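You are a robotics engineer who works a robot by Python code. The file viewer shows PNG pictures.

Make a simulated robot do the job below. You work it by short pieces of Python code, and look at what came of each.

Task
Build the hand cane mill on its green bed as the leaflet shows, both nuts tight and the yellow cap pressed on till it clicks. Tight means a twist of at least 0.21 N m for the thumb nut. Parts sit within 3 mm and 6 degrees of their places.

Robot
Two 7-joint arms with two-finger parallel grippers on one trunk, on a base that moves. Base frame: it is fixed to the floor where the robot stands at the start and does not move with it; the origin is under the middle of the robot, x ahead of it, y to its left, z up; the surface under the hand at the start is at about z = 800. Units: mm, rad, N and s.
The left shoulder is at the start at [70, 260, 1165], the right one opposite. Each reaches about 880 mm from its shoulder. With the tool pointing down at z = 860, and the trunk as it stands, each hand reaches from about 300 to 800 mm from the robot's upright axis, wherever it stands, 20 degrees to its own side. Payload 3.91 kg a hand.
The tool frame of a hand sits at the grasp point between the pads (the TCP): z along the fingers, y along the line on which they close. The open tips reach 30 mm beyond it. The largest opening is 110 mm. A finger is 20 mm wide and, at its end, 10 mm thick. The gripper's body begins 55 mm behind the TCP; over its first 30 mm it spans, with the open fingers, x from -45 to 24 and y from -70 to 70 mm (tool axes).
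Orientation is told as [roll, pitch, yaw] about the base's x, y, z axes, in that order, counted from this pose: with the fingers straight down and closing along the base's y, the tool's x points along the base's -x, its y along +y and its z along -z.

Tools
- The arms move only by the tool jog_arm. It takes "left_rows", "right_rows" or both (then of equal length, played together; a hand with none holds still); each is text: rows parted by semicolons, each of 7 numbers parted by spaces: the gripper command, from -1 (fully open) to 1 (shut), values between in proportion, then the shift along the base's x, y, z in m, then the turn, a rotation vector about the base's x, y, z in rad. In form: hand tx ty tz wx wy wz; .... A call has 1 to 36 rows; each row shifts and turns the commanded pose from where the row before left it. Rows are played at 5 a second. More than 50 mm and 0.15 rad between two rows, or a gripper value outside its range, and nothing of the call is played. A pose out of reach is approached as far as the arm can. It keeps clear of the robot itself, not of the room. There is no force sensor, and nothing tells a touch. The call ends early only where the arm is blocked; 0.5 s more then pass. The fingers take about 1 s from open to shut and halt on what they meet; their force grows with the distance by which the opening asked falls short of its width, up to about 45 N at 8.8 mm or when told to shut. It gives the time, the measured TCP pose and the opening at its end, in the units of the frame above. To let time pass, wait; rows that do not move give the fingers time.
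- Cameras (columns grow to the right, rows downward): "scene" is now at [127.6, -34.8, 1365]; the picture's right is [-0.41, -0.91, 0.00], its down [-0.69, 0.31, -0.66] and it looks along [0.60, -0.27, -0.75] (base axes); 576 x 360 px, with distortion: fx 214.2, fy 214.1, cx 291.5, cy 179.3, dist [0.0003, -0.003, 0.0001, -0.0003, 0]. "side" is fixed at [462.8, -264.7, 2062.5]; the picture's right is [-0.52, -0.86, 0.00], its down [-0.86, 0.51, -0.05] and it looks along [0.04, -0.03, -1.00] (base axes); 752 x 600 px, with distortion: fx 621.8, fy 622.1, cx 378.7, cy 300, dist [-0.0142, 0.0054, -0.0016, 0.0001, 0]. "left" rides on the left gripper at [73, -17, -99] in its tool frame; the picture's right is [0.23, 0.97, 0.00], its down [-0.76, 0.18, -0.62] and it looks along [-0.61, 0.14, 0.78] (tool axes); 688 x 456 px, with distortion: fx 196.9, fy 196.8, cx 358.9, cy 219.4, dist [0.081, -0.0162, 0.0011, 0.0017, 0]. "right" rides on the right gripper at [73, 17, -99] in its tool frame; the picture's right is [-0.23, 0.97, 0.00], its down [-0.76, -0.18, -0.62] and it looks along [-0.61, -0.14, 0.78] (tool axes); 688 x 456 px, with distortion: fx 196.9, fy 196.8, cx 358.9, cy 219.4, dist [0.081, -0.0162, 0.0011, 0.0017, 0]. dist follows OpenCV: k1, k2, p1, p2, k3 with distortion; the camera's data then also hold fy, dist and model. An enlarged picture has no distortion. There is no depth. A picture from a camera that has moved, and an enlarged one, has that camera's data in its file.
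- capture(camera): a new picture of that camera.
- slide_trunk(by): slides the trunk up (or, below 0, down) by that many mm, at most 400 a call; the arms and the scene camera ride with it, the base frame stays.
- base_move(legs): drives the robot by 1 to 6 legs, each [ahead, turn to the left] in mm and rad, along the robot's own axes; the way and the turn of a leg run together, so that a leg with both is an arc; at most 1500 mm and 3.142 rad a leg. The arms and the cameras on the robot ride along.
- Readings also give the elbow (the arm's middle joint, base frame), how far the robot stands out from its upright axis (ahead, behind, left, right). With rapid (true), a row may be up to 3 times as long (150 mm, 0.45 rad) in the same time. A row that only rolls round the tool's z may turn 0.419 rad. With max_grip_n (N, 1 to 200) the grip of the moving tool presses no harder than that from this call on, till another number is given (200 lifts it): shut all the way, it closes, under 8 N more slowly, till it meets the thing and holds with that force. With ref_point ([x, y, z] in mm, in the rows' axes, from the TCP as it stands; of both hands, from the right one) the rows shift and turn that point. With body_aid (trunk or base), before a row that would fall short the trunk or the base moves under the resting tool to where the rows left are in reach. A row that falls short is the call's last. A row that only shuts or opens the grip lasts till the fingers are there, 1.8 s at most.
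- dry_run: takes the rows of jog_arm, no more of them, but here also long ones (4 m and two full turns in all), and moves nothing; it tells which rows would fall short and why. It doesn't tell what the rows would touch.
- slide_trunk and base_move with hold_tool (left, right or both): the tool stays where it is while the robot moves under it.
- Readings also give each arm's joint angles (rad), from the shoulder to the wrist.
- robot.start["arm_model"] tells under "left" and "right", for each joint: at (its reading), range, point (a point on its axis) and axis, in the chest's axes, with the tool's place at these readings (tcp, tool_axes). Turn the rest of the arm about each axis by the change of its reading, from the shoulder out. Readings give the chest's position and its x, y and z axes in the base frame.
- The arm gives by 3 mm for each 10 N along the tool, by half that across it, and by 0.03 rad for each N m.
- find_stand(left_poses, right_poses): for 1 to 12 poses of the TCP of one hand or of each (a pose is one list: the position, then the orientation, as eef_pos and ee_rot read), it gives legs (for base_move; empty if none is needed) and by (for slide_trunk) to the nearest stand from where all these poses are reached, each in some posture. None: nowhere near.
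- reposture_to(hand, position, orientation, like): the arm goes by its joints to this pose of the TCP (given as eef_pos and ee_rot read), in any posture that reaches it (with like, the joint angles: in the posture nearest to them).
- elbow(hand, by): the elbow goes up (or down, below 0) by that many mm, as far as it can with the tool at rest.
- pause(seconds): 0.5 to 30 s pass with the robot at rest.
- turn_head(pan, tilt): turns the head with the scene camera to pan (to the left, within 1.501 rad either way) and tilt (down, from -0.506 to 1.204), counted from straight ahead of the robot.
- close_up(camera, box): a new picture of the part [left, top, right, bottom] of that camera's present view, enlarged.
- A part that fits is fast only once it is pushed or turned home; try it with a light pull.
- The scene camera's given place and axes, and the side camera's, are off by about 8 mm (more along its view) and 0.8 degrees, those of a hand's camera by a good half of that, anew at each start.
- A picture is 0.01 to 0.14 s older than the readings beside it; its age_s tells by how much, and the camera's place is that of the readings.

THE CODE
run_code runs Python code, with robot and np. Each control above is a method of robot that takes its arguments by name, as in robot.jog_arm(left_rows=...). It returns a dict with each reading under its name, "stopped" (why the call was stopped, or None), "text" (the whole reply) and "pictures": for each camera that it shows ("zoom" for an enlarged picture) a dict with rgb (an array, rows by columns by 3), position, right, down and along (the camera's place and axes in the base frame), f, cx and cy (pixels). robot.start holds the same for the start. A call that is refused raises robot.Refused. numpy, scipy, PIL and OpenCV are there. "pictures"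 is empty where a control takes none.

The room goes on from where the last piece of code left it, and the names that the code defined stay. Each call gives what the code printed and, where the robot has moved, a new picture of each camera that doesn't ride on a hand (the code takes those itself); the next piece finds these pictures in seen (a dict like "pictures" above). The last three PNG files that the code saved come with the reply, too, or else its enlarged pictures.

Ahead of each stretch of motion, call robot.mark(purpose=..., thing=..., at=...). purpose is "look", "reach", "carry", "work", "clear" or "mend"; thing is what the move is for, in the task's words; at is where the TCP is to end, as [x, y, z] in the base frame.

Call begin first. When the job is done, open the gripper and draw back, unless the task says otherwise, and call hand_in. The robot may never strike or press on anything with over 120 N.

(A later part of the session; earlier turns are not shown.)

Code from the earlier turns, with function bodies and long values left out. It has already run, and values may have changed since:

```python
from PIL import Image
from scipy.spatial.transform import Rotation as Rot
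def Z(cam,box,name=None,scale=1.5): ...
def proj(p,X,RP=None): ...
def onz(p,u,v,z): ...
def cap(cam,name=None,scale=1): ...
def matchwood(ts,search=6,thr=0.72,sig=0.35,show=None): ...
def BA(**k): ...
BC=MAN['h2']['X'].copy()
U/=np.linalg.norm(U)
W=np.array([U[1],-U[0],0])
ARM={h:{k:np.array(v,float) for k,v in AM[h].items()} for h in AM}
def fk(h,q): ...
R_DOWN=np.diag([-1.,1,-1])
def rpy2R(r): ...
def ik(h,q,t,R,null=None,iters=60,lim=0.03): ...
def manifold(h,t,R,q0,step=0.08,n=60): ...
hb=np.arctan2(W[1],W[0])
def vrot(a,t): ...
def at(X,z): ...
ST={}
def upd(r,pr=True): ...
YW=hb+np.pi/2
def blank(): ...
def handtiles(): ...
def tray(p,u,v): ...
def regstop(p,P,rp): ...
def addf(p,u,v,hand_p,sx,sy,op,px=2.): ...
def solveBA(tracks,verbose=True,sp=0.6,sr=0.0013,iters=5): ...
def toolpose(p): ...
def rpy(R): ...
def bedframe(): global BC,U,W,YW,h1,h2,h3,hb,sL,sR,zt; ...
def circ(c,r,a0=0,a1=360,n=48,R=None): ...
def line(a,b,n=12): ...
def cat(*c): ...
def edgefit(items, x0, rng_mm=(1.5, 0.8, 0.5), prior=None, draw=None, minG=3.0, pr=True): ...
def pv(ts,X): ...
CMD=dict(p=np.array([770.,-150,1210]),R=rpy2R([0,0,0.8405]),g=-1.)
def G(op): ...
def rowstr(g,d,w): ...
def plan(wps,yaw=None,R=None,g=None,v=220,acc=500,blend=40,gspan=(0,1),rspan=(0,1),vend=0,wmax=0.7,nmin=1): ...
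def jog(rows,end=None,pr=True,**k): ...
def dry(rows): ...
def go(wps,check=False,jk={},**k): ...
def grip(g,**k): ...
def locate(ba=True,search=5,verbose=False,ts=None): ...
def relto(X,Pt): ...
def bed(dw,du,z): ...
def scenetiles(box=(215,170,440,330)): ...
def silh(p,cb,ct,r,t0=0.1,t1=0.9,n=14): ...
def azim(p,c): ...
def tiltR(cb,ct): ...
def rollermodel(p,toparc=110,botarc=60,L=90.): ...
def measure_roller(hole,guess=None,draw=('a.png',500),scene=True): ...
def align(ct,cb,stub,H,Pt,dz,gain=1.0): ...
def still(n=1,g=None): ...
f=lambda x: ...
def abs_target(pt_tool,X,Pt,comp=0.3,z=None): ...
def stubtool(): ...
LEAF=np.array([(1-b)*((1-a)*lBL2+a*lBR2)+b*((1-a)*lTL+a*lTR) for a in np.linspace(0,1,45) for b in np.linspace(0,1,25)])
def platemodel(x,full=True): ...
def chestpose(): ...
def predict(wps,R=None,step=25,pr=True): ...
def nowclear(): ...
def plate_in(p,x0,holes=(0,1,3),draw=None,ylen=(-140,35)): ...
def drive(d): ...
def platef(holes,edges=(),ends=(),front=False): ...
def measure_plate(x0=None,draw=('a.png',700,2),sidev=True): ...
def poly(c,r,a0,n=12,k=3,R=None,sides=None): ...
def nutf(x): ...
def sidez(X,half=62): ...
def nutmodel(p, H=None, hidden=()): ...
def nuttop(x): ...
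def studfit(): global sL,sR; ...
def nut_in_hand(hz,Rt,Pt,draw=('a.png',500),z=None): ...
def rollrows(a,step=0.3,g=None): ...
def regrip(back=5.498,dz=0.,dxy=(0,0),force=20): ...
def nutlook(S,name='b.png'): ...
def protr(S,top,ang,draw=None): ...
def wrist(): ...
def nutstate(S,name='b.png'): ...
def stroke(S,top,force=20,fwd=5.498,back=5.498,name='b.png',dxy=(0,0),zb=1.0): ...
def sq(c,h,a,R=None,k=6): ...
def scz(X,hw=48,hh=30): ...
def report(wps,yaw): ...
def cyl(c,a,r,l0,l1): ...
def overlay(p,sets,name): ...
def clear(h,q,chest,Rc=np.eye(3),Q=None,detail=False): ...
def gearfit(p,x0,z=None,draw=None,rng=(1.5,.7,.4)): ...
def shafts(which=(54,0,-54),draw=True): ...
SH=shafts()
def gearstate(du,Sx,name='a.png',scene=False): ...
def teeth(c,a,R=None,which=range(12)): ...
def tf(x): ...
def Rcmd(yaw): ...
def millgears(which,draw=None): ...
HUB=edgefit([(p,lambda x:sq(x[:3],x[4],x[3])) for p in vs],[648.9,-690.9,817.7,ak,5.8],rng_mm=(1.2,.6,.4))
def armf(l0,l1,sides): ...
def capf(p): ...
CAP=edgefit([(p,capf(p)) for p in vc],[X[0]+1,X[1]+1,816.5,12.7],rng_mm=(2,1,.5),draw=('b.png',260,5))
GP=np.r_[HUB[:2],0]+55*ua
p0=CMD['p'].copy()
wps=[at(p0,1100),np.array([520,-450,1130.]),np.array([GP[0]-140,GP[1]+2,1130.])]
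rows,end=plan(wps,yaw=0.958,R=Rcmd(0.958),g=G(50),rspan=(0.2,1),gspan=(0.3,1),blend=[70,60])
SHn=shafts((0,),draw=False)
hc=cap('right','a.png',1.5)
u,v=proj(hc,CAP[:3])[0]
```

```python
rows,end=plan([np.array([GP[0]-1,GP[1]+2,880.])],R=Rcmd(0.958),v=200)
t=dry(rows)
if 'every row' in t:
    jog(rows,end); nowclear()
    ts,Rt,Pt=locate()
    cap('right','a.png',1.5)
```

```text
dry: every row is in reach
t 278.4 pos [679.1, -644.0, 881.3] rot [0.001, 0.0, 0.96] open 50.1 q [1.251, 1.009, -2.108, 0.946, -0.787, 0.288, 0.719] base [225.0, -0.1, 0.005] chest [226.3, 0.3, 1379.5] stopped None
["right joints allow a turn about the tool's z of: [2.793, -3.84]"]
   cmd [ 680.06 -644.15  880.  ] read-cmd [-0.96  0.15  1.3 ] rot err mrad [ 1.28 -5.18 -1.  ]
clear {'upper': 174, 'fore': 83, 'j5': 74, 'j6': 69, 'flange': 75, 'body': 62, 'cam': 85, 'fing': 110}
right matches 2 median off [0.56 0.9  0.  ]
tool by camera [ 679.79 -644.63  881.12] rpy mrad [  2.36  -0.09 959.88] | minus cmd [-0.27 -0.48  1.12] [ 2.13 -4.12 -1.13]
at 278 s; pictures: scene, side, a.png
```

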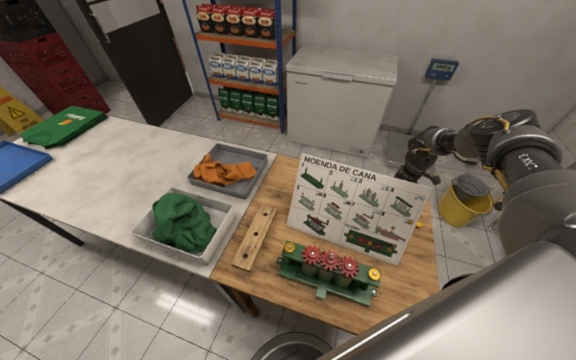

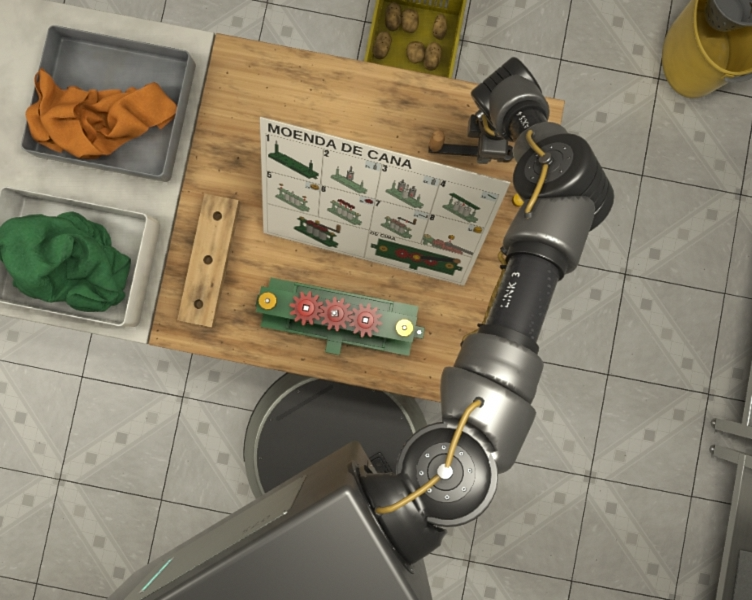

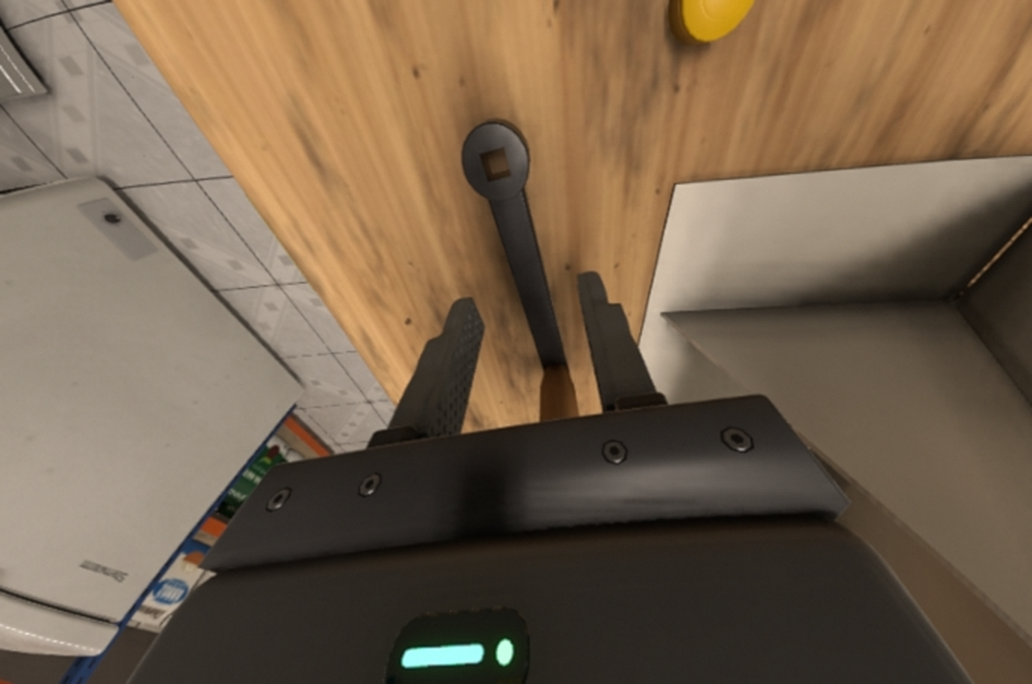

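```python
hc2=cap('right'); u,v=proj(hc2,HUB[:3])[0]
hz2=Z('right',[int(u-55),int(v-35),int(u+55),int(v+38)],'a.png',1.2)
f=lambda x:cat(sq(x[:3],x[4],x[3],k=8))
xh=edgefit([(hz2,lambda x:sq([x[0],x[1],817.],x[3],x[2],k=8))],[HUB[0],HUB[1],HUB[3],5.8],rng_mm=(2,.8,.4),draw=('b.png',600))
# arm edges
az=Z('right',[300,120,420,250],None,1.2)
def armf(x):
    d=np.array([np.cos(x[0]),np.sin(x[0]),0]); n=np.array([-d[1],d[0],0]); c=np.array([xh[0],xh[1],812.])+x[2]*n
    return cat(line(c+d*25+n*x[1],c+d*125+n*x[1],20),line(c+d*25-n*x[1],c+d*125-n*x[1],20))
xa=edgefit([(az,armf)],[0.958,9.7,0],rng_mm=(2,1,.6),draw=('c.png',700))
print(toolpose(hz2))
```

```text
fit [649.206, -691.14, 0.958, 5.883] n 32 med 0.00 inl 1.00
fit [0.959, 9.723, 0.169] n 40 med 0.03 inl 1.00
(array([[-0.57, -0.82, -0.  ],
       [-0.82,  0.57,  0.  ],
       [-0.  ,  0.  , -1.  ]]), array([ 679.79, -644.63,  881.12]))
at 278 s; pictures: a.png, b.png, c.png
```

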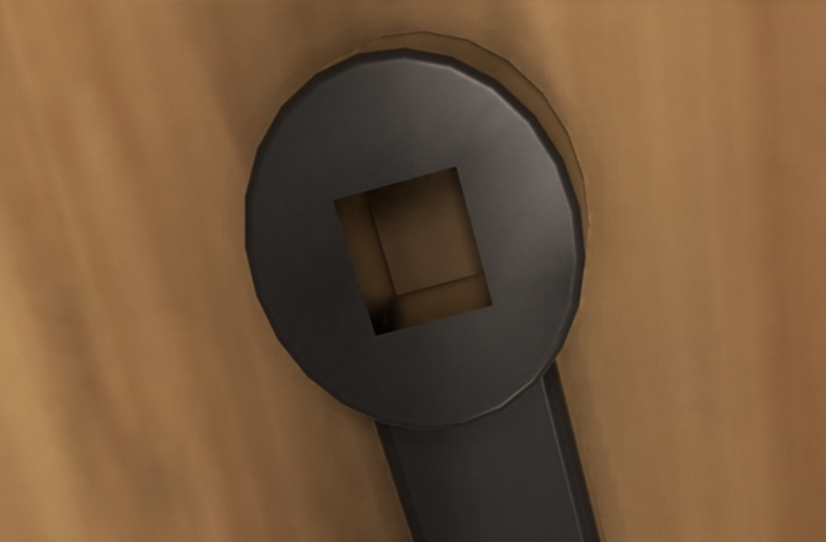

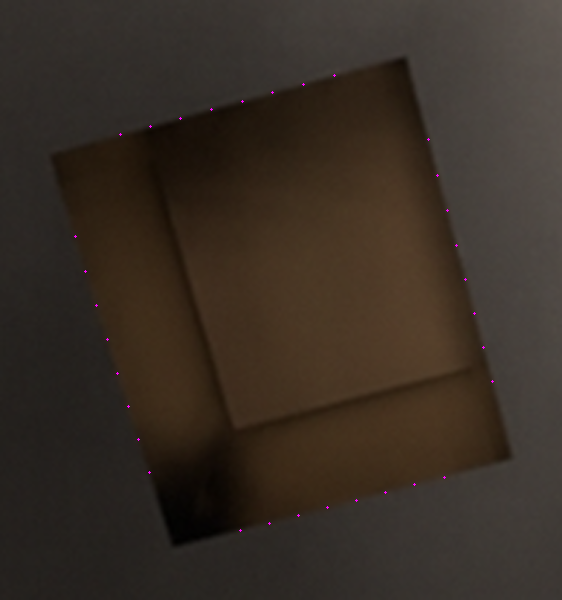

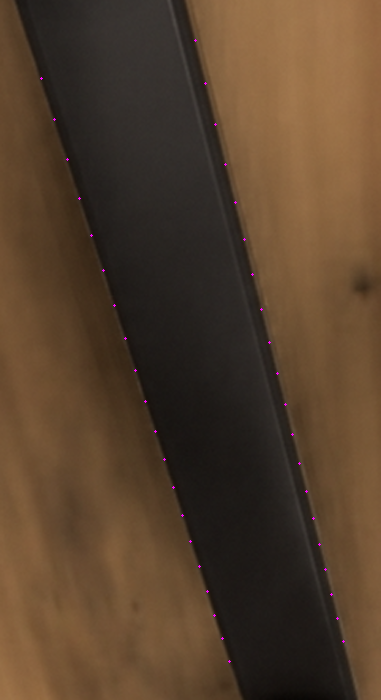

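```python
GP=np.r_[xh[:2]+55*np.array([np.cos(0.958),np.sin(0.958)]),0]
tgt=np.array([GP[0]+0.2,GP[1]+0.4,832.6])
rows,end=plan([tgt],g=G(36),v=110,acc=350)
jog(rows,end); nowclear()
hz3=Z('right',[280,60,420,290],'a.png',1.)
Rt,Pt=toolpose(hz3)
u,v=proj(hz3,HUB[:3])[0]
x3=edgefit([(hz3,lambda x:sq([x[0],x[1],817.],x[3],x[2],k=8))],[xh[0],xh[1],xh[2],5.8],rng_mm=(2,.8,.4))
print(Pt,Rt.T@(np.r_[x3[:2],817.]-Pt))
```

```text
t 279.6 pos [681.6, -645.2, 833.8] rot [0.005, -0.001, 0.96] open 37.5 q [1.101, 0.888, -2.103, 0.714, -0.696, 0.4, 0.71] base [225.0, -0.1, 0.005] chest [226.3, 0.4, 1379.5] stopped None
["right joints allow a turn about the tool's z of: [3.316, -4.014]"]
   cmd [ 681.04 -645.75  832.6 ] read-cmd [0.56 0.55 1.2 ] rot err mrad [ 4.39 -2.48 -1.01]
clear {'upper': 131, 'fore': 44, 'j5': 47, 'j6': 79, 'flange': 85, 'body': 88, 'cam': 110, 'fing': 135}
fit [648.917, -690.931, 0.956, 5.921] n 32 med 0.01 inl 1.00
[ 681.31 -646.43  834.45] [55.07  1.   17.35]
at 280 s; pictures: scene, side, a.png
```

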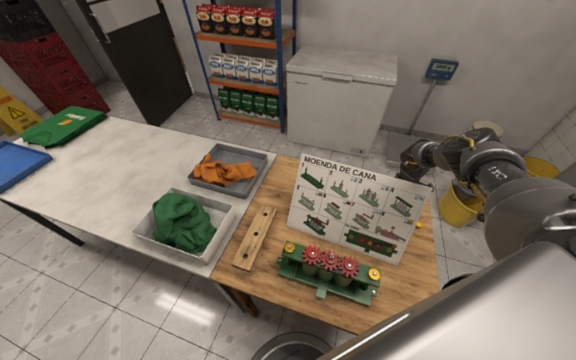

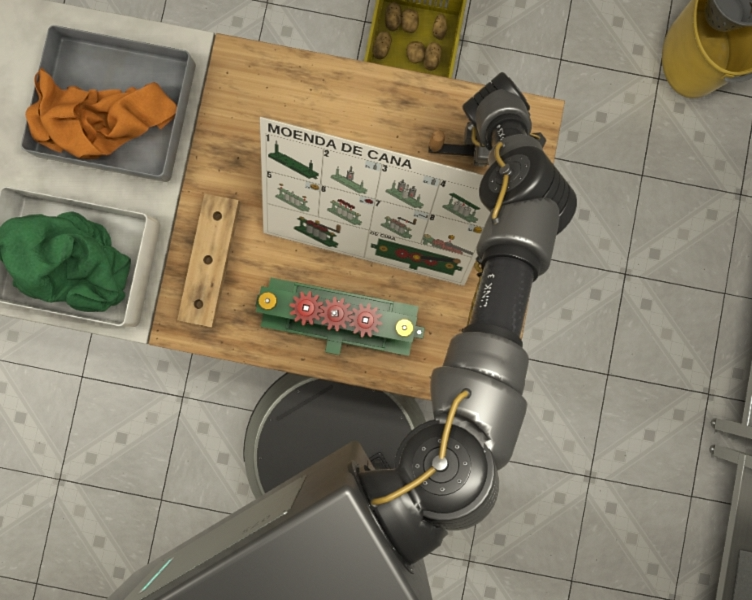

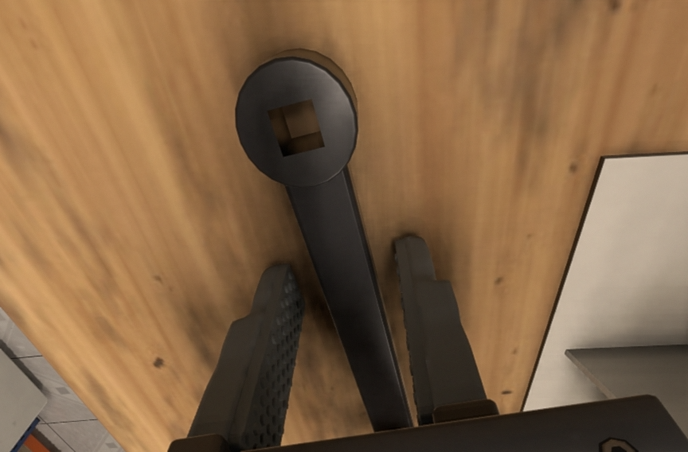

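```python
d=CMD['R'][:,1]*0.7+np.array([0,0,-1.3])
rows=[rowstr(G(26),d,[0,0,0]),rowstr(1,[0,0,0],[0,0,0])]
jog(rows,dict(p=CMD['p']+d,g=1.0),max_grip_n=200)
hz4=Z('right',[280,60,420,290],'a.png',1.)
Rt,Pt=toolpose(hz4)
x4=edgefit([(hz4,lambda x:sq([x[0],x[1],817.],x[3],x[2],k=8))],[x3[0],x3[1],x3[2],5.8],rng_mm=(2,.8,.4))
print(Pt,Rt.T@(np.r_[x4[:2],817.]-Pt), x4[2]-rpy(Rt)[2])
```

```text
t 280.3 pos [681.5, -646.5, 833.7] rot [0.005, -0.001, 0.96] open 19.3 q [1.098, 0.887, -2.103, 0.709, -0.693, 0.401, 0.71] base [225.0, -0.1, 0.005] chest [226.1, 0.3, 1379.5] stopped None
["right joints allow a turn about the tool's z of: [3.316, -4.014]"]
   cmd [ 680.47 -645.35  831.3 ] read-cmd [ 1.03 -1.15  2.4 ] rot err mrad [ 4.39 -2.48 -1.01]
fit [650.016, -692.132, 0.964, 5.826] n 32 med 0.01 inl 1.00
[ 681.64 -646.99  831.79] [55.13  0.05 14.76] 0.0022501566872840106
at 280 s; pictures: scene, side, a.png
```

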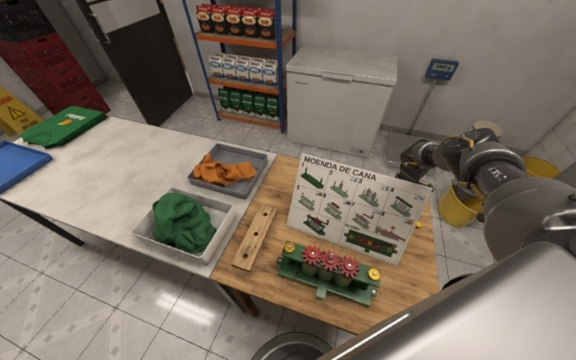

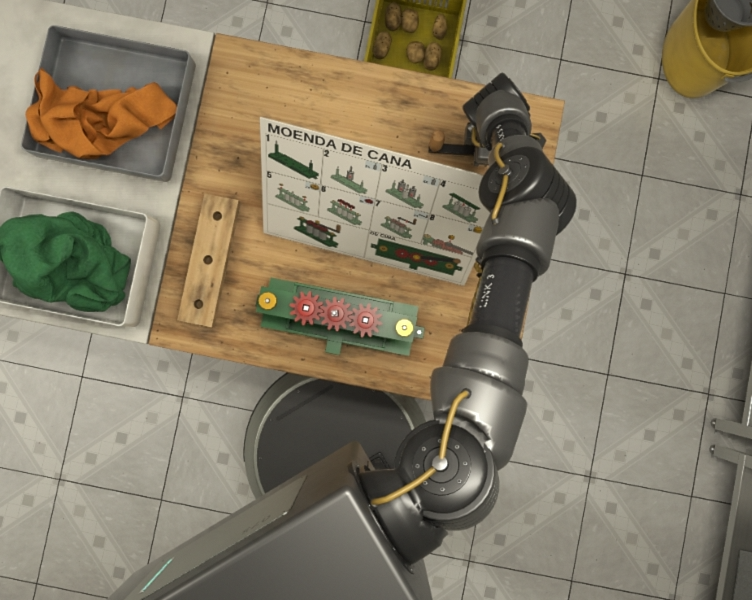

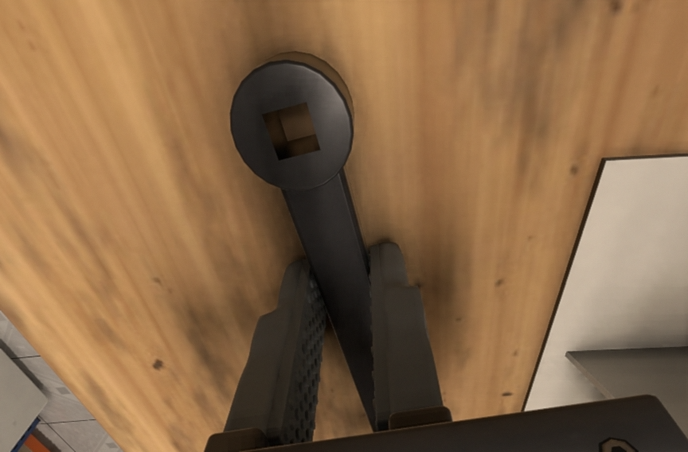

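```python
robot.mark(purpose='carry',thing='crank',at=[512,-279,986])
rows,end=plan([at(CMD['p'],1135)],v=200,acc=400)
t=dry(rows)
if 'every row' in t: jog(rows,end)
hz5=Z('right',[280,60,420,290],'a.png',1.)
Rt,Pt=toolpose(hz5); Rm=Rt@R_DOWN.T
def hubf(Rt,Pt,zt_=16.):
    Rm=Rt@R_DOWN.T
    return lambda x:sq(Pt+Rt@np.array([x[0],x[1],zt_]),x[3],x[2],R=Rm,k=8)
x5=edgefit([(hz5,hubf(Rt,Pt))],[55.1,0,0,5.85],rng_mm=(2,.8,.4))
Rt4,Pt4=toolpose(hz4); x4t=edgefit([(hz4,hubf(Rt4,Pt4))],[55.1,0,0,5.85],rng_mm=(2,.8,.4))
ch,Rc=chestpose()
def sim(bx,wps,yaws,q=None):
    c=ch+[bx-225.,0,0]; q=np.array(ST['right_joint angles']) if q is None else q; p=np.array(wps[0],float); y=yaws[0]
    for w,y1 in zip(wps[1:],yaws[1:]):
        w=np.array(w,float); n=max(1,int(np.linalg.norm(w-p)/15)); lo={}; allok=True
        for i in range(1,n+1):
            q,ok=ik('right',q,Rc.T@(p+(w-p)*i/n-c),Rc.T@rpy2R([0,0,y+(y1-y)*i/n])); allok&=ok
            for k,v in clear('right',q,c,Rc,detail=True).items(): lo[k]=min(lo.get(k,1e9),int(v))
        p=w;y=y1; print('  to',w.round(),q,allok,lo)
    return q
for bx in (105,120,135):
    print(bx)
    sim(bx,[[681+bx-225,-646,1135],[535,-430,1135],[512,-279,1090],[512,-279,986],[512,-279,1080],[500,-560,1060],[555.5,-663,950],[555.5,-663,833]],[.958,2.7,4.257,4.257,4.257,2.4,2.4,2.4])
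```

```text
dry: every row is in reach
t 283.0 pos [682.0, -647.1, 1134.5] rot [0.001, 0.004, 0.964] open 19.2 q [1.991, 1.203, -2.168, 1.271, -1.424, 0.199, 0.649] base [225.0, -0.1, 0.005] chest [226.6, -1.4, 1381.3] stopped None
["right joints allow a turn about the tool's z of: [2.269, -3.665]"]
   cmd [ 680.47 -645.35 1135.  ] read-cmd [ 1.53 -1.75 -0.5 ] rot err mrad [-1.99 -2.89  3.01]
fit [54.886, -0.203, 0.004, 5.921] n 32 med 0.01 inl 1.00
fit [54.871, -0.22, 0.002, 5.889] n 32 med 0.01 inl 1.00
105
  to [ 535. -430. 1135.] [ 2.02  1.09 -2.13  2.06 -1.34  0.1  -0.2 ] True {'upper': 374, 'fore': 292, 'j5': 289, 'j6': 219, 'flange': 122, 'body': 125, 'cam': 162, 'fing': 40}
  to [ 512. -279. 1090.] [ 1.85  0.72 -2.1   2.27 -1.18 -0.06 -1.2 ] True {'upper': 342, 'fore': 320, 'j5': 315, 'j6': 251, 'flange': 172, 'body': 148, 'cam': 158, 'fing': 108}
  to [ 512. -279.  986.] [ 1.59  0.69 -2.16  2.1  -1.05 -0.27 -1.34] True {'upper': 268, 'fore': 256, 'j5': 244, 'j6': 229, 'flange': 186, 'body': 139, 'cam': 200, 'fing': 113}
  to [ 512. -279. 1080.] [ 1.82  0.72 -2.11  2.26 -1.17 -0.08 -1.21] True {'upper': 279, 'fore': 267, 'j5': 256, 'j6': 236, 'flange': 194, 'body': 147, 'cam': 207, 'fing': 121}
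  to [ 500. -560. 1060.] [ 1.91  1.35 -2.2   1.8  -1.26  0.   -0.4 ] True {'upper': 331, 'fore': 227, 'j5': 225, 'j6': 154, 'flange': 71, 'body': 64, 'cam': 89, 'fing': 32}
  to [ 556. -663.  950.] [ 1.52  1.1  -2.3   1.09 -0.85  0.3  -0.71] True {'upper': 283, 'fore': 114, 'j5': 106, 'j6': 65, 'flange': 11, 'body': 0, 'cam': 56, 'fing': 0}
  to [ 556. -663.  833.] [ 1.12  0.88 -2.26  0.7  -0.57  0.48 -0.64] True {'upper': 189, 'fore': 9, 'j5': -2, 'j6': 33, 'flange': 33, 'body': 0, 'cam': 100, 'fing': 64}
120
  to [ 535. -430. 1135.] [ 2.03  1.12 -2.13  2.12 -1.35  0.09 -0.17] True {'upper': 367, 'fore': 292, 'j5': 289, 'j6': 219, 'flange': 121, 'body': 125, 'cam': 162, 'fing': 40}
  to [ 512. -279. 1090.] [ 1.84  0.73 -2.09  2.33 -1.19 -0.08 -1.15] True {'upper': 336, 'fore': 320, 'j5': 315, 'j6': 250, 'flange': 172, 'body': 148, 'cam': 158, 'fing': 108}
  to [ 512. -279.  986.] [ 1.58  0.7  -2.15  2.15 -1.07 -0.3  -1.31] True {'upper': 260, 'fore': 252, 'j5': 242, 'j6': 228, 'flange': 186, 'body': 139, 'cam': 200, 'fing': 113}
  to [ 512. -279. 1080.] [ 1.81  0.73 -2.1   2.32 -1.18 -0.11 -1.17] True {'upper': 270, 'fore': 264, 'j5': 254, 'j6': 236, 'flange': 194, 'body': 147, 'cam': 207, 'fing': 121}
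  to [ 500. -560. 1060.] [ 1.92  1.39 -2.2   1.85 -1.28 -0.02 -0.39] True {'upper': 325, 'fore': 227, 'j5': 224, 'j6': 154, 'flange': 71, 'body': 64, 'cam': 89, 'fing': 32}
  to [ 556. -663.  950.] [ 1.54  1.14 -2.3   1.16 -0.85  0.27 -0.7 ] True {'upper': 286, 'fore': 116, 'j5': 108, 'j6': 65, 'flange': 11, 'body': 0, 'cam': 56, 'fing': 0}
  to [ 556. -663.  833.] [ 1.14  0.93 -2.26  0.8  -0.56  0.42 -0.63] True {'upper': 192, 'fore': 13, 'j5': 0, 'j6': 33, 'flange': 33, 'body': 0, 'cam': 100, 'fing': 64}
135
  to [ 535. -430. 1135.] [ 2.04  1.15 -2.13  2.17 -1.36  0.08 -0.15] True {'upper': 360, 'fore': 292, 'j5': 289, 'j6': 219, 'flange': 121, 'body': 125, 'cam': 162, 'fing': 40}
  to [ 512. -279. 1090.] [ 1.83  0.74 -2.08  2.39 -1.2  -0.1  -1.11] True {'upper': 330, 'fore': 319, 'j5': 315, 'j6': 250, 'flange': 172, 'body': 148, 'cam': 158, 'fing': 108}
  to [ 512. -279.  986.] [ 1.56  0.71 -2.15  2.2  -1.09 -0.34 -1.27] True {'upper': 251, 'fore': 248, 'j5': 240, 'j6': 228, 'flange': 186, 'body': 139, 'cam': 200, 'fing': 113}
  to [ 512. -279. 1080.] [ 1.8   0.74 -2.09  2.37 -1.2  -0.13 -1.12] True {'upper': 262, 'fore': 260, 'j5': 253, 'j6': 235, 'flange': 194, 'body': 147, 'cam': 207, 'fing': 121}
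  to [ 500. -560. 1060.] [ 1.92  1.43 -2.19  1.89 -1.3  -0.04 -0.39] True {'upper': 318, 'fore': 227, 'j5': 224, 'j6': 154, 'flange': 71, 'body': 64, 'cam': 89, 'fing': 32}
  to [ 556. -663.  950.] [ 1.55  1.19 -2.3   1.22 -0.85  0.23 -0.7 ] True {'upper': 288, 'fore': 118, 'j5': 110, 'j6': 65, 'flange': 11, 'body': 0, 'cam': 56, 'fing': 0}
  to [ 556. -663.  833.] [ 1.15  0.98 -2.27  0.88 -0.54  0.37 -0.62] True {'upper': 194, 'fore': 16, 'j5': 3, 'j6': 33, 'flange': 33, 'body': 0, 'cam': 100, 'fing': 64}
at 283 s; pictures: scene, side, a.png
```

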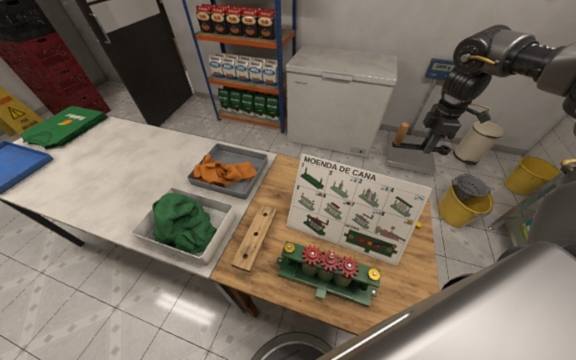

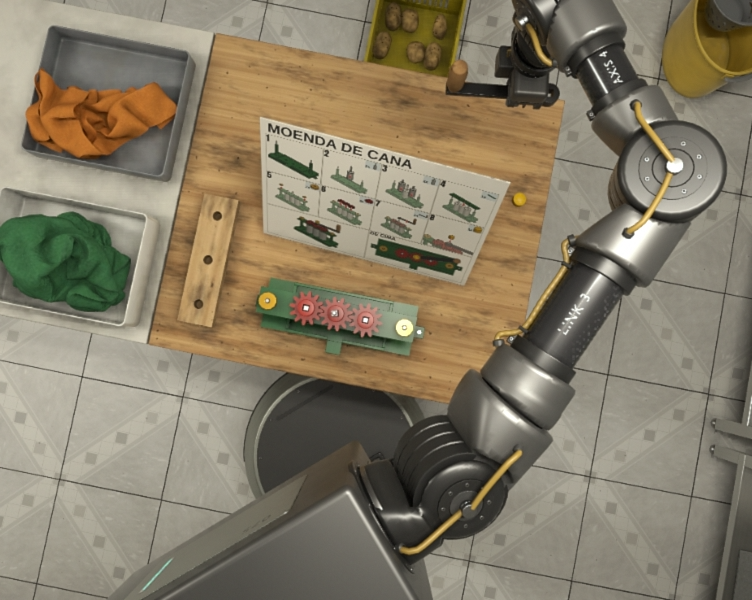

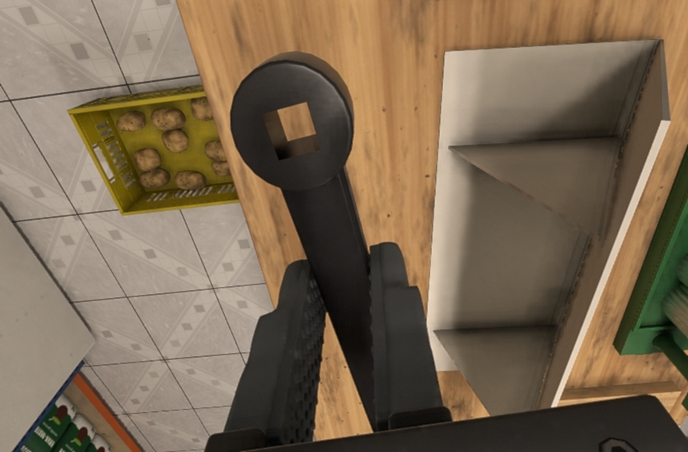

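```python
print(ARM['right']['range'])
L=LEAF-BC; print('leaf dw',(L@W).min(),(L@W).max(),'du',(L@U).min(),(L@U).max(),'z',LEAF[:,2].min(),LEAF[:,2].max())
top=LEAF[LEAF[:,2]>1060]; k=np.argmin((top-BC)@U); print(top[k],(top[k]-BC)@W,(top[k]-BC)@U)
print('cap',(CAP[:3]-BC)@W,(CAP[:3]-BC)@U)
```

```text
[[-1.15  2.97]
 [-0.4   2.57]
 [-2.57  2.57]
 [ 0.03  2.51]
 [-1.47  1.47]
 [-2.01  2.01]
 [-3.    3.  ]]
leaf dw 112.51124700357634 286.0669376140695 du -244.12720719068554 184.6510285007748 z 800.7458322948064 1067.86644606465
[ 568.39 -585.16 1063.64] 260.8998599346684 -244.1272071906855
cap 303.0739796812704 -310.841773402502
at 283 s; pictures: none, as the robot has not moved
```

```python
ch,Rc=chestpose()
def leanR(yaw,lean,ax=None):
    # lean the hand's top toward -U by 'lean'
    ax=W if ax is None else ax
    return Rot.from_rotvec(ax*lean).as_matrix()@rpy2R([0,0,yaw])
print('check lean dir',(-leanR(YW,0.2)[:,2])@U)
for bx in (120,):
  for dz in (0,-60,-120):
    c=ch+[bx-225.,0,dz]
    for lean in (0,0.15):
        M=manifold('right',Rc.T@(at(CAP,834)-c),Rc.T@leanR(YW,lean),[1.14,0.93,-2.26,0.8,-0.56,0.42,0.9],step=0.15,n=12)
        print('bx',bx,'dz',dz,'lean',lean)
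        for q in M[::2]:
            d=clear('right',q,c,Rc,detail=True); P=fk('right',q)[0]
            print('   ',q,'elbow',(Rc@P[3]+c).round(),{k:int(v) for k,v in d.items() if k in('upper','fore','j5','j6','flange','body')})
```

```text
check lean dir -0.19866933079506124
bx 120 dz 0 lean 0
    [ 1.2   0.92 -2.45  0.84 -0.42  0.45  1.07] elbow [ 414. -549. 1270.] {'upper': 195, 'fore': 13, 'j5': 3, 'j6': 40, 'flange': 42, 'body': 32}
    [ 1.14  0.94 -2.25  0.8  -0.57  0.41  0.92] elbow [ 406. -551. 1261.] {'upper': 193, 'fore': 13, 'j5': 1, 'j6': 42, 'flange': 42, 'body': 32}
    [ 1.07  0.95 -2.05  0.75 -0.7   0.36  0.78] elbow [ 400. -551. 1251.] {'upper': 189, 'fore': 15, 'j5': 2, 'j6': 44, 'flange': 42, 'body': 32}
    [ 1.    0.95 -1.84  0.69 -0.82  0.3   0.64] elbow [ 396. -550. 1241.] {'upper': 185, 'fore': 19, 'j5': 5, 'j6': 45, 'flange': 42, 'body': 32}
    [ 0.93  0.93 -1.62  0.62 -0.92  0.22  0.5 ] elbow [ 393. -546. 1230.] {'upper': 180, 'fore': 25, 'j5': 11, 'j6': 44, 'flange': 42, 'body': 32}
    [ 0.87  0.91 -1.41  0.54 -1.    0.12  0.36] elbow [ 392. -541. 1221.] {'upper': 174, 'fore': 32, 'j5': 19, 'j6': 43, 'flange': 42, 'body': 32}
    [ 0.83  0.89 -1.2   0.46 -1.07  0.01  0.22] elbow [ 393. -536. 1213.] {'upper': 170, 'fore': 39, 'j5': 28, 'j6': 41, 'flange': 42, 'body': 32}
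    [ 0.79  0.87 -0.99  0.39 -1.11 -0.12  0.09] elbow [ 394. -532. 1207.] {'upper': 167, 'fore': 46, 'j5': 37, 'j6': 39, 'flange': 42, 'body': 32}
bx 120 dz 0 lean 0.15
    [ 1.17  0.97 -2.48  0.84 -0.21  0.54  1.12] elbow [ 396. -561. 1269.] {'upper': 204, 'fore': 46, 'j5': 37, 'j6': 60, 'flange': 66, 'body': 48}
    [ 1.12  0.99 -2.28  0.81 -0.37  0.52  0.98] elbow [ 389. -564. 1263.] {'upper': 204, 'fore': 42, 'j5': 32, 'j6': 62, 'flange': 66, 'body': 48}
    [ 1.05  1.   -2.08  0.77 -0.52  0.49  0.83] elbow [ 383. -564. 1254.] {'upper': 201, 'fore': 41, 'j5': 29, 'j6': 64, 'flange': 66, 'body': 48}
    [ 0.98  1.   -1.88  0.72 -0.65  0.45  0.69] elbow [ 379. -563. 1245.] {'upper': 198, 'fore': 42, 'j5': 28, 'j6': 66, 'flange': 66, 'body': 48}
    [ 0.91  0.99 -1.68  0.66 -0.78  0.39  0.55] elbow [ 377. -559. 1234.] {'upper': 192, 'fore': 45, 'j5': 30, 'j6': 68, 'flange': 66, 'body': 48}
    [ 0.85  0.96 -1.48  0.57 -0.89  0.33  0.4 ] elbow [ 378. -553. 1224.] {'upper': 186, 'fore': 49, 'j5': 35, 'j6': 69, 'flange': 66, 'body': 48}
    [ 0.82  0.93 -1.29  0.47 -0.99  0.25  0.24] elbow [ 383. -545. 1215.] {'upper': 178, 'fore': 55, 'j5': 41, 'j6': 67, 'flange': 66, 'body': 48}
    [ 0.81  0.88 -1.12  0.33 -1.07  0.16  0.08] elbow [ 393. -533. 1209.] {'upper': 168, 'fore': 59, 'j5': 49, 'j6': 64, 'flange': 66, 'body': 48}
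bx 120 dz -60 lean 0
    [ 1.43  1.03 -2.49  1.06 -0.57  0.37  1.  ] elbow [ 400. -574. 1267.] {'upper': 199, 'fore': 17, 'j5': 6, 'j6': 41, 'flange': 42, 'body': 32}
    [ 1.35  1.06 -2.28  1.02 -0.71  0.32  0.89] elbow [ 390. -579. 1256.] {'upper': 197, 'fore': 19, 'j5': 6, 'j6': 43, 'flange': 42, 'body': 32}
    [ 1.25  1.08 -2.06  0.99 -0.82  0.26  0.78] elbow [ 381. -582. 1243.] {'upper': 194, 'fore': 23, 'j5': 9, 'j6': 44, 'flange': 42, 'body': 32}
    [ 1.15  1.09 -1.83  0.95 -0.93  0.19  0.68] elbow [ 374. -582. 1231.] {'upper': 191, 'fore': 28, 'j5': 14, 'j6': 45, 'flange': 42, 'body': 32}
    [ 1.04  1.09 -1.6   0.91 -1.02  0.11  0.58] elbow [ 367. -582. 1218.] {'upper': 188, 'fore': 33, 'j5': 20, 'j6': 45, 'flange': 42, 'body': 32}
    [ 0.94  1.08 -1.37  0.86 -1.11  0.02  0.49] elbow [ 362. -580. 1205.] {'upper': 184, 'fore': 40, 'j5': 27, 'j6': 44, 'flange': 42, 'body': 32}
    [ 0.84  1.06 -1.14  0.82 -1.18 -0.09  0.39] elbow [ 358. -577. 1192.] {'upper': 181, 'fore': 47, 'j5': 35, 'j6': 43, 'flange': 42, 'body': 32}
    [ 0.76  1.04 -0.91  0.77 -1.24 -0.21  0.3 ] elbow [ 355. -574. 1179.] {'upper': 178, 'fore': 54, 'j5': 43, 'j6': 42, 'flange': 42, 'body': 32}
bx 120 dz -60 lean 0.15
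    [ 1.39  1.1  -2.44  1.05 -0.45  0.45  0.97] elbow [ 377. -588. 1264.] {'upper': 211, 'fore': 46, 'j5': 36, 'j6': 62, 'flange': 66, 'body': 48}
    [ 1.3   1.12 -2.22  1.02 -0.59  0.41  0.86] elbow [ 368. -591. 1253.] {'upper': 211, 'fore': 47, 'j5': 34, 'j6': 64, 'flange': 66, 'body': 48}
    [ 1.2   1.14 -2.    0.99 -0.72  0.37  0.75] elbow [ 360. -593. 1242.] {'upper': 209, 'fore': 48, 'j5': 35, 'j6': 66, 'flange': 66, 'body': 48}
    [ 1.09  1.14 -1.78  0.95 -0.83  0.31  0.64] elbow [ 354. -593. 1230.] {'upper': 206, 'fore': 51, 'j5': 37, 'j6': 67, 'flange': 66, 'body': 48}
    [ 0.98  1.14 -1.55  0.91 -0.93  0.25  0.54] elbow [ 349. -591. 1218.] {'upper': 203, 'fore': 56, 'j5': 41, 'j6': 68, 'flange': 66, 'body': 48}
    [ 0.88  1.12 -1.32  0.86 -1.03  0.17  0.45] elbow [ 345. -589. 1205.] {'upper': 199, 'fore': 61, 'j5': 47, 'j6': 69, 'flange': 66, 'body': 48}
    [ 0.78  1.1  -1.09  0.81 -1.12  0.07  0.35] elbow [ 342. -585. 1192.] {'upper': 195, 'fore': 68, 'j5': 55, 'j6': 68, 'flange': 66, 'body': 48}
    [ 0.71  1.07 -0.87  0.76 -1.19 -0.04  0.25] elbow [ 341. -581. 1180.] {'upper': 190, 'fore': 76, 'j5': 63, 'j6': 67, 'flange': 66, 'body': 48}
bx 120 dz -120 lean 0
    [ 1.65  1.11 -2.52  1.2  -0.74  0.32  0.94] elbow [ 380. -591. 1251.] {'upper': 200, 'fore': 20, 'j5': 8, 'j6': 42, 'flange': 42, 'body': 32}
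    [ 1.55  1.15 -2.3   1.17 -0.86  0.26  0.85] elbow [ 370. -596. 1236.] {'upper': 198, 'fore': 23, 'j5': 10, 'j6': 43, 'flange': 42, 'body': 32}
    [ 1.43  1.17 -2.07  1.13 -0.97  0.2   0.77] elbow [ 361. -599. 1222.] {'upper': 196, 'fore': 27, 'j5': 14, 'j6': 44, 'flange': 42, 'body': 32}
    [ 1.3   1.19 -1.83  1.1  -1.06  0.13  0.69] elbow [ 355. -600. 1208.] {'upper': 193, 'fore': 32, 'j5': 18, 'j6': 45, 'flange': 42, 'body': 32}
    [ 1.17  1.19 -1.6   1.07 -1.15  0.06  0.63] elbow [ 349. -601. 1195.] {'upper': 190, 'fore': 37, 'j5': 23, 'j6': 45, 'flange': 42, 'body': 32}
    [ 1.04  1.18 -1.36  1.04 -1.23 -0.02  0.56] elbow [ 345. -600. 1180.] {'upper': 187, 'fore': 43, 'j5': 29, 'j6': 45, 'flange': 42, 'body': 32}
    [ 0.92  1.17 -1.13  1.   -1.3  -0.11  0.5 ] elbow [ 341. -597. 1166.] {'upper': 184, 'fore': 49, 'j5': 36, 'j6': 44, 'flange': 42, 'body': 32}
    [ 0.81  1.14 -0.9   0.96 -1.37 -0.22  0.43] elbow [ 339. -594. 1151.] {'upper': 180, 'fore': 55, 'j5': 44, 'j6': 44, 'flange': 42, 'body': 32}
bx 120 dz -120 lean 0.15
    [ 1.63  1.19 -2.47  1.19 -0.64  0.4   0.9 ] elbow [ 355. -604. 1246.] {'upper': 216, 'fore': 48, 'j5': 36, 'j6': 63, 'flange': 66, 'body': 48}
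    [ 1.51  1.22 -2.25  1.16 -0.76  0.35  0.81] elbow [ 346. -607. 1233.] {'upper': 215, 'fore': 50, 'j5': 37, 'j6': 65, 'flange': 66, 'body': 48}
    [ 1.39  1.24 -2.02  1.13 -0.87  0.31  0.73] elbow [ 339. -609. 1220.] {'upper': 213, 'fore': 52, 'j5': 39, 'j6': 66, 'flange': 66, 'body': 48}
    [ 1.25  1.25 -1.79  1.11 -0.96  0.25  0.65] elbow [ 333. -610. 1208.] {'upper': 211, 'fore': 56, 'j5': 42, 'j6': 67, 'flange': 66, 'body': 48}
    [ 1.11  1.25 -1.55  1.08 -1.05  0.19  0.59] elbow [ 329. -609. 1195.] {'upper': 209, 'fore': 60, 'j5': 46, 'j6': 68, 'flange': 66, 'body': 48}
    [ 0.98  1.23 -1.32  1.04 -1.13  0.12  0.52] elbow [ 325. -608. 1182.] {'upper': 206, 'fore': 65, 'j5': 51, 'j6': 69, 'flange': 66, 'body': 48}
    [ 0.85  1.21 -1.09  1.01 -1.21  0.04  0.45] elbow [ 323. -606. 1168.] {'upper': 202, 'fore': 70, 'j5': 57, 'j6': 69, 'flange': 66, 'body': 48}
    [ 0.75  1.18 -0.85  0.97 -1.3  -0.06  0.38] elbow [ 321. -602. 1153.] {'upper': 198, 'fore': 77, 'j5': 64, 'j6': 69, 'flange': 66, 'body': 48}
at 283 s; pictures: none, as the robot has not moved
```

```python
robot.mark(purpose='carry',thing='crank',at=[512,-279,986])
drive(-105); print(CMD['p']); nowclear()
Sx=shafts((0,),draw=False)[0]
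YC=Sx[3]+3*np.pi/2; print('crank yaw',YC)
dC=np.array([np.cos(YC),np.sin(YC),0])
TC=at(SH[0][:2],0)+54.9*dC; print(TC)
off=np.array(ST['right_eef_pos'])-CMD['p']; print(off)
wps=[np.array([530,-400,1135.]),at(TC,1100)+[0,1.5,0],at(TC,1034)+[0,1.5,0]]
rows,end=plan(wps,yaw=YC,R=Rcmd(YC),rspan=(0,0.9),blend=[80,45],v=150,acc=300,wmax=0.73)
print(len(rows)); dry(rows)
```

```text
t 284.8 pos [579.3, -646.9, 1135.8] rot [-0.001, 0.002, 0.964] open 19.2 q [1.99, 1.204, -2.166, 1.272, -1.422, 0.197, 0.651] base [119.4, -0.4, 0.009] chest [124.0, -1.3, 1380.7] stopped None
base moved [-105.6   -0.3    0. ] chest [-102.6    0.1   -0.6] tcp [-102.7    0.2    1.3]
[ 574.87 -645.15 1135.  ]
clear {'upper': 361, 'fore': 295, 'j5': 290, 'j6': 226, 'flange': 133, 'body': 126, 'cam': 183, 'fing': 52}
0 dw 0.28 du 0.37 z 974.9 yaw-bed 13.7 deg half 4.55
crank yaw 4.223245492792304
[ 510.64 -277.76    0.  ]
[ 4.43 -1.75  0.8 ]
30
dry: every row is in reach
at 285 s; pictures: scene, side, 1370_zoom.png, 1372_zoom.png
```

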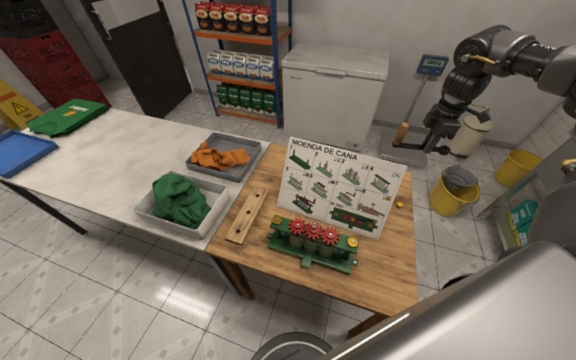

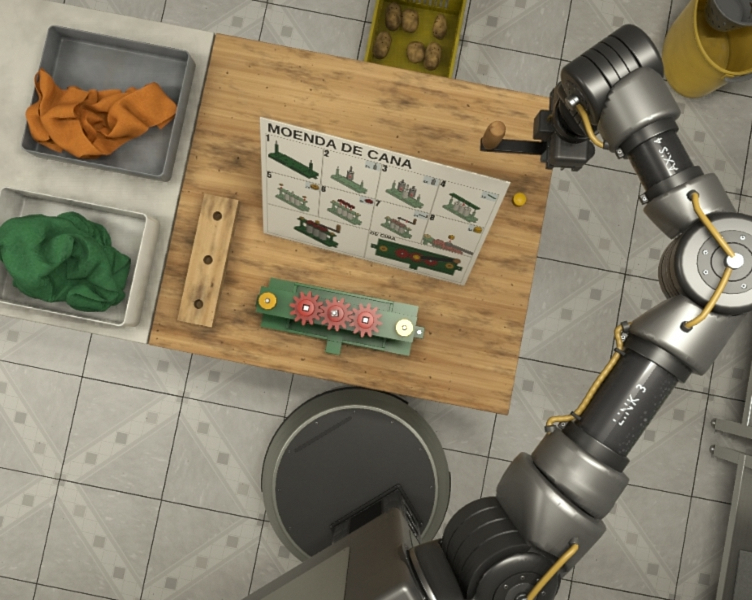

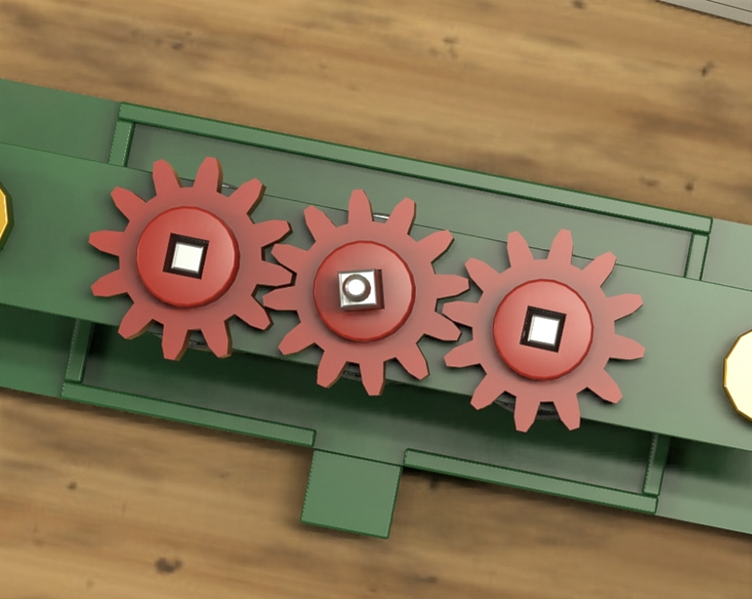

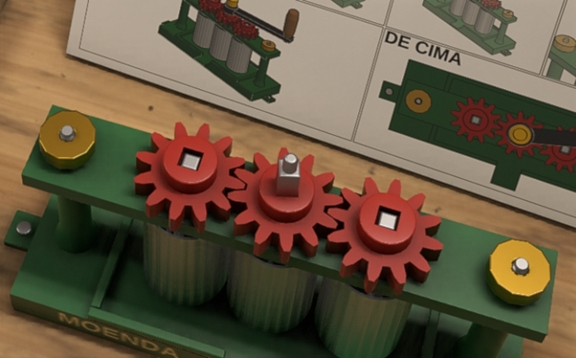

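```python
CMD['p']=CMD['p']+[3.0,0,0]
YC=hb+np.radians(15.7)+3*np.pi/2
dC=np.array([np.cos(YC),np.sin(YC),0])
TC=at(SH[0][:2],0)+54.9*dC; print(YC,TC)
o=np.array([-0.7,2.0,0])
wps=[np.array([530,-400,1135.]),at(TC,1100)+o,at(TC,1032)+o]
rows,end=plan(wps,yaw=YC,R=Rcmd(YC),rspan=(0,0.9),blend=[80,45],v=150,acc=300,wmax=0.73)
t=dry(rows)
if 'every row' in t:
    jog(rows,end); nowclear()
    ts,Rt,Pt=locate()
    hz6=Z('right',[280,60,420,290],'a.png',1.)
```

```text
4.258740822404841 [ 512.37 -278.64    0.  ]
dry: every row is in reach
t 291.3 pos [513.9, -278.5, 1031.6] rot [-0.013, -0.006, -2.018] open 19.2 q [1.686, 0.721, -2.117, 2.234, -1.141, -0.197, -1.248] base [119.6, -0.4, 0.009] chest [123.0, -1.5, 1381.4] stopped None
["right joints allow a turn about the tool's z of: [4.189, -1.745]"]
   cmd [ 511.67 -276.64 1032.  ] read-cmd [ 2.23 -1.86 -0.4 ] rot err mrad [0.96 8.32 3.4 ]
clear {'upper': 291, 'fore': 287, 'j5': 278, 'j6': 248, 'flange': 207, 'body': 160, 'cam': 220, 'fing': 134}
right matches 20 median off [ 0.37 -0.08 -0.  ]
tool by camera [ 512.84 -279.31 1031.41] rpy mrad [  -13.31    -6.51 -2018.82] | minus cmd [ 1.17 -2.66 -0.59] [0.64 8.82 2.57]
at 291 s; pictures: scene, side, a.png
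```

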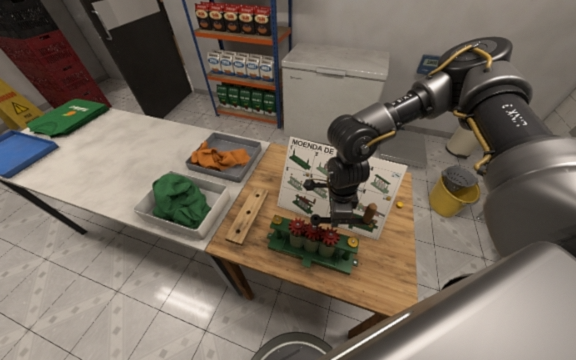

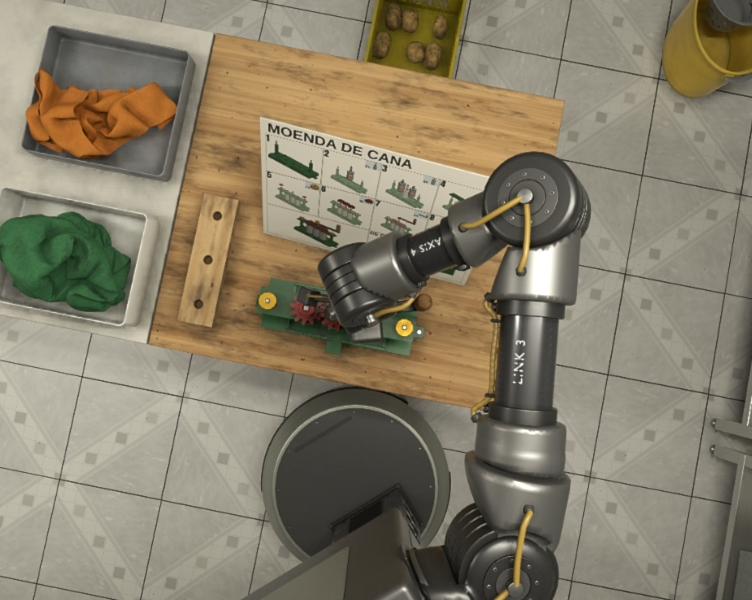

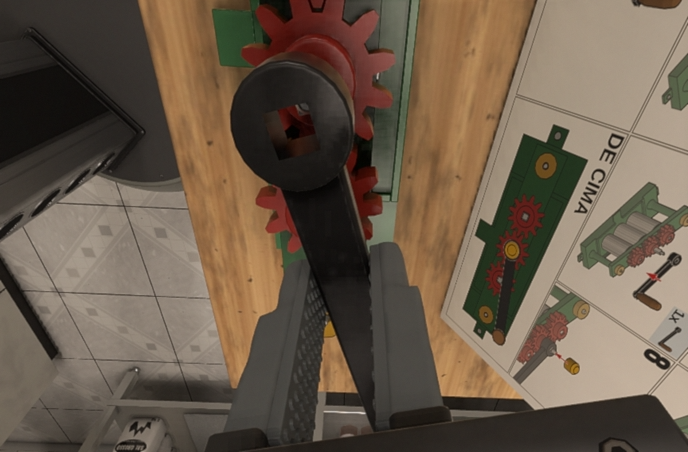

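```python
S=scenetiles(); matchwood(S,sig=0.3); BA(verbose=False,iters=3); bedframe()
hz7=Z('right',[305,85,385,145],'a.png',1.2)
Rt,Pt=toolpose(hz7)
x7=edgefit([(hz7,hubf(Rt,Pt))],[54.9,-0.2,0.003,5.9],rng_mm=(1,.6,.3),minG=1.0,draw=('c.png',500))
sz=scz(at(BC,990),50,32); Image.fromarray(sz['rgb']).save('b.png')
print(Pt,rpy(Rt))
```

```text
scene matches 99 median off [ 0.01 -0.04 -0.  ]
fit [54.734, -0.139, 0.005, 5.91] n 32 med 0.01 inl 1.00
[ 512.85 -279.29 1031.41] [-0.01 -0.01 -2.02]
at 291 s; pictures: a.png, c.png, b.png
```

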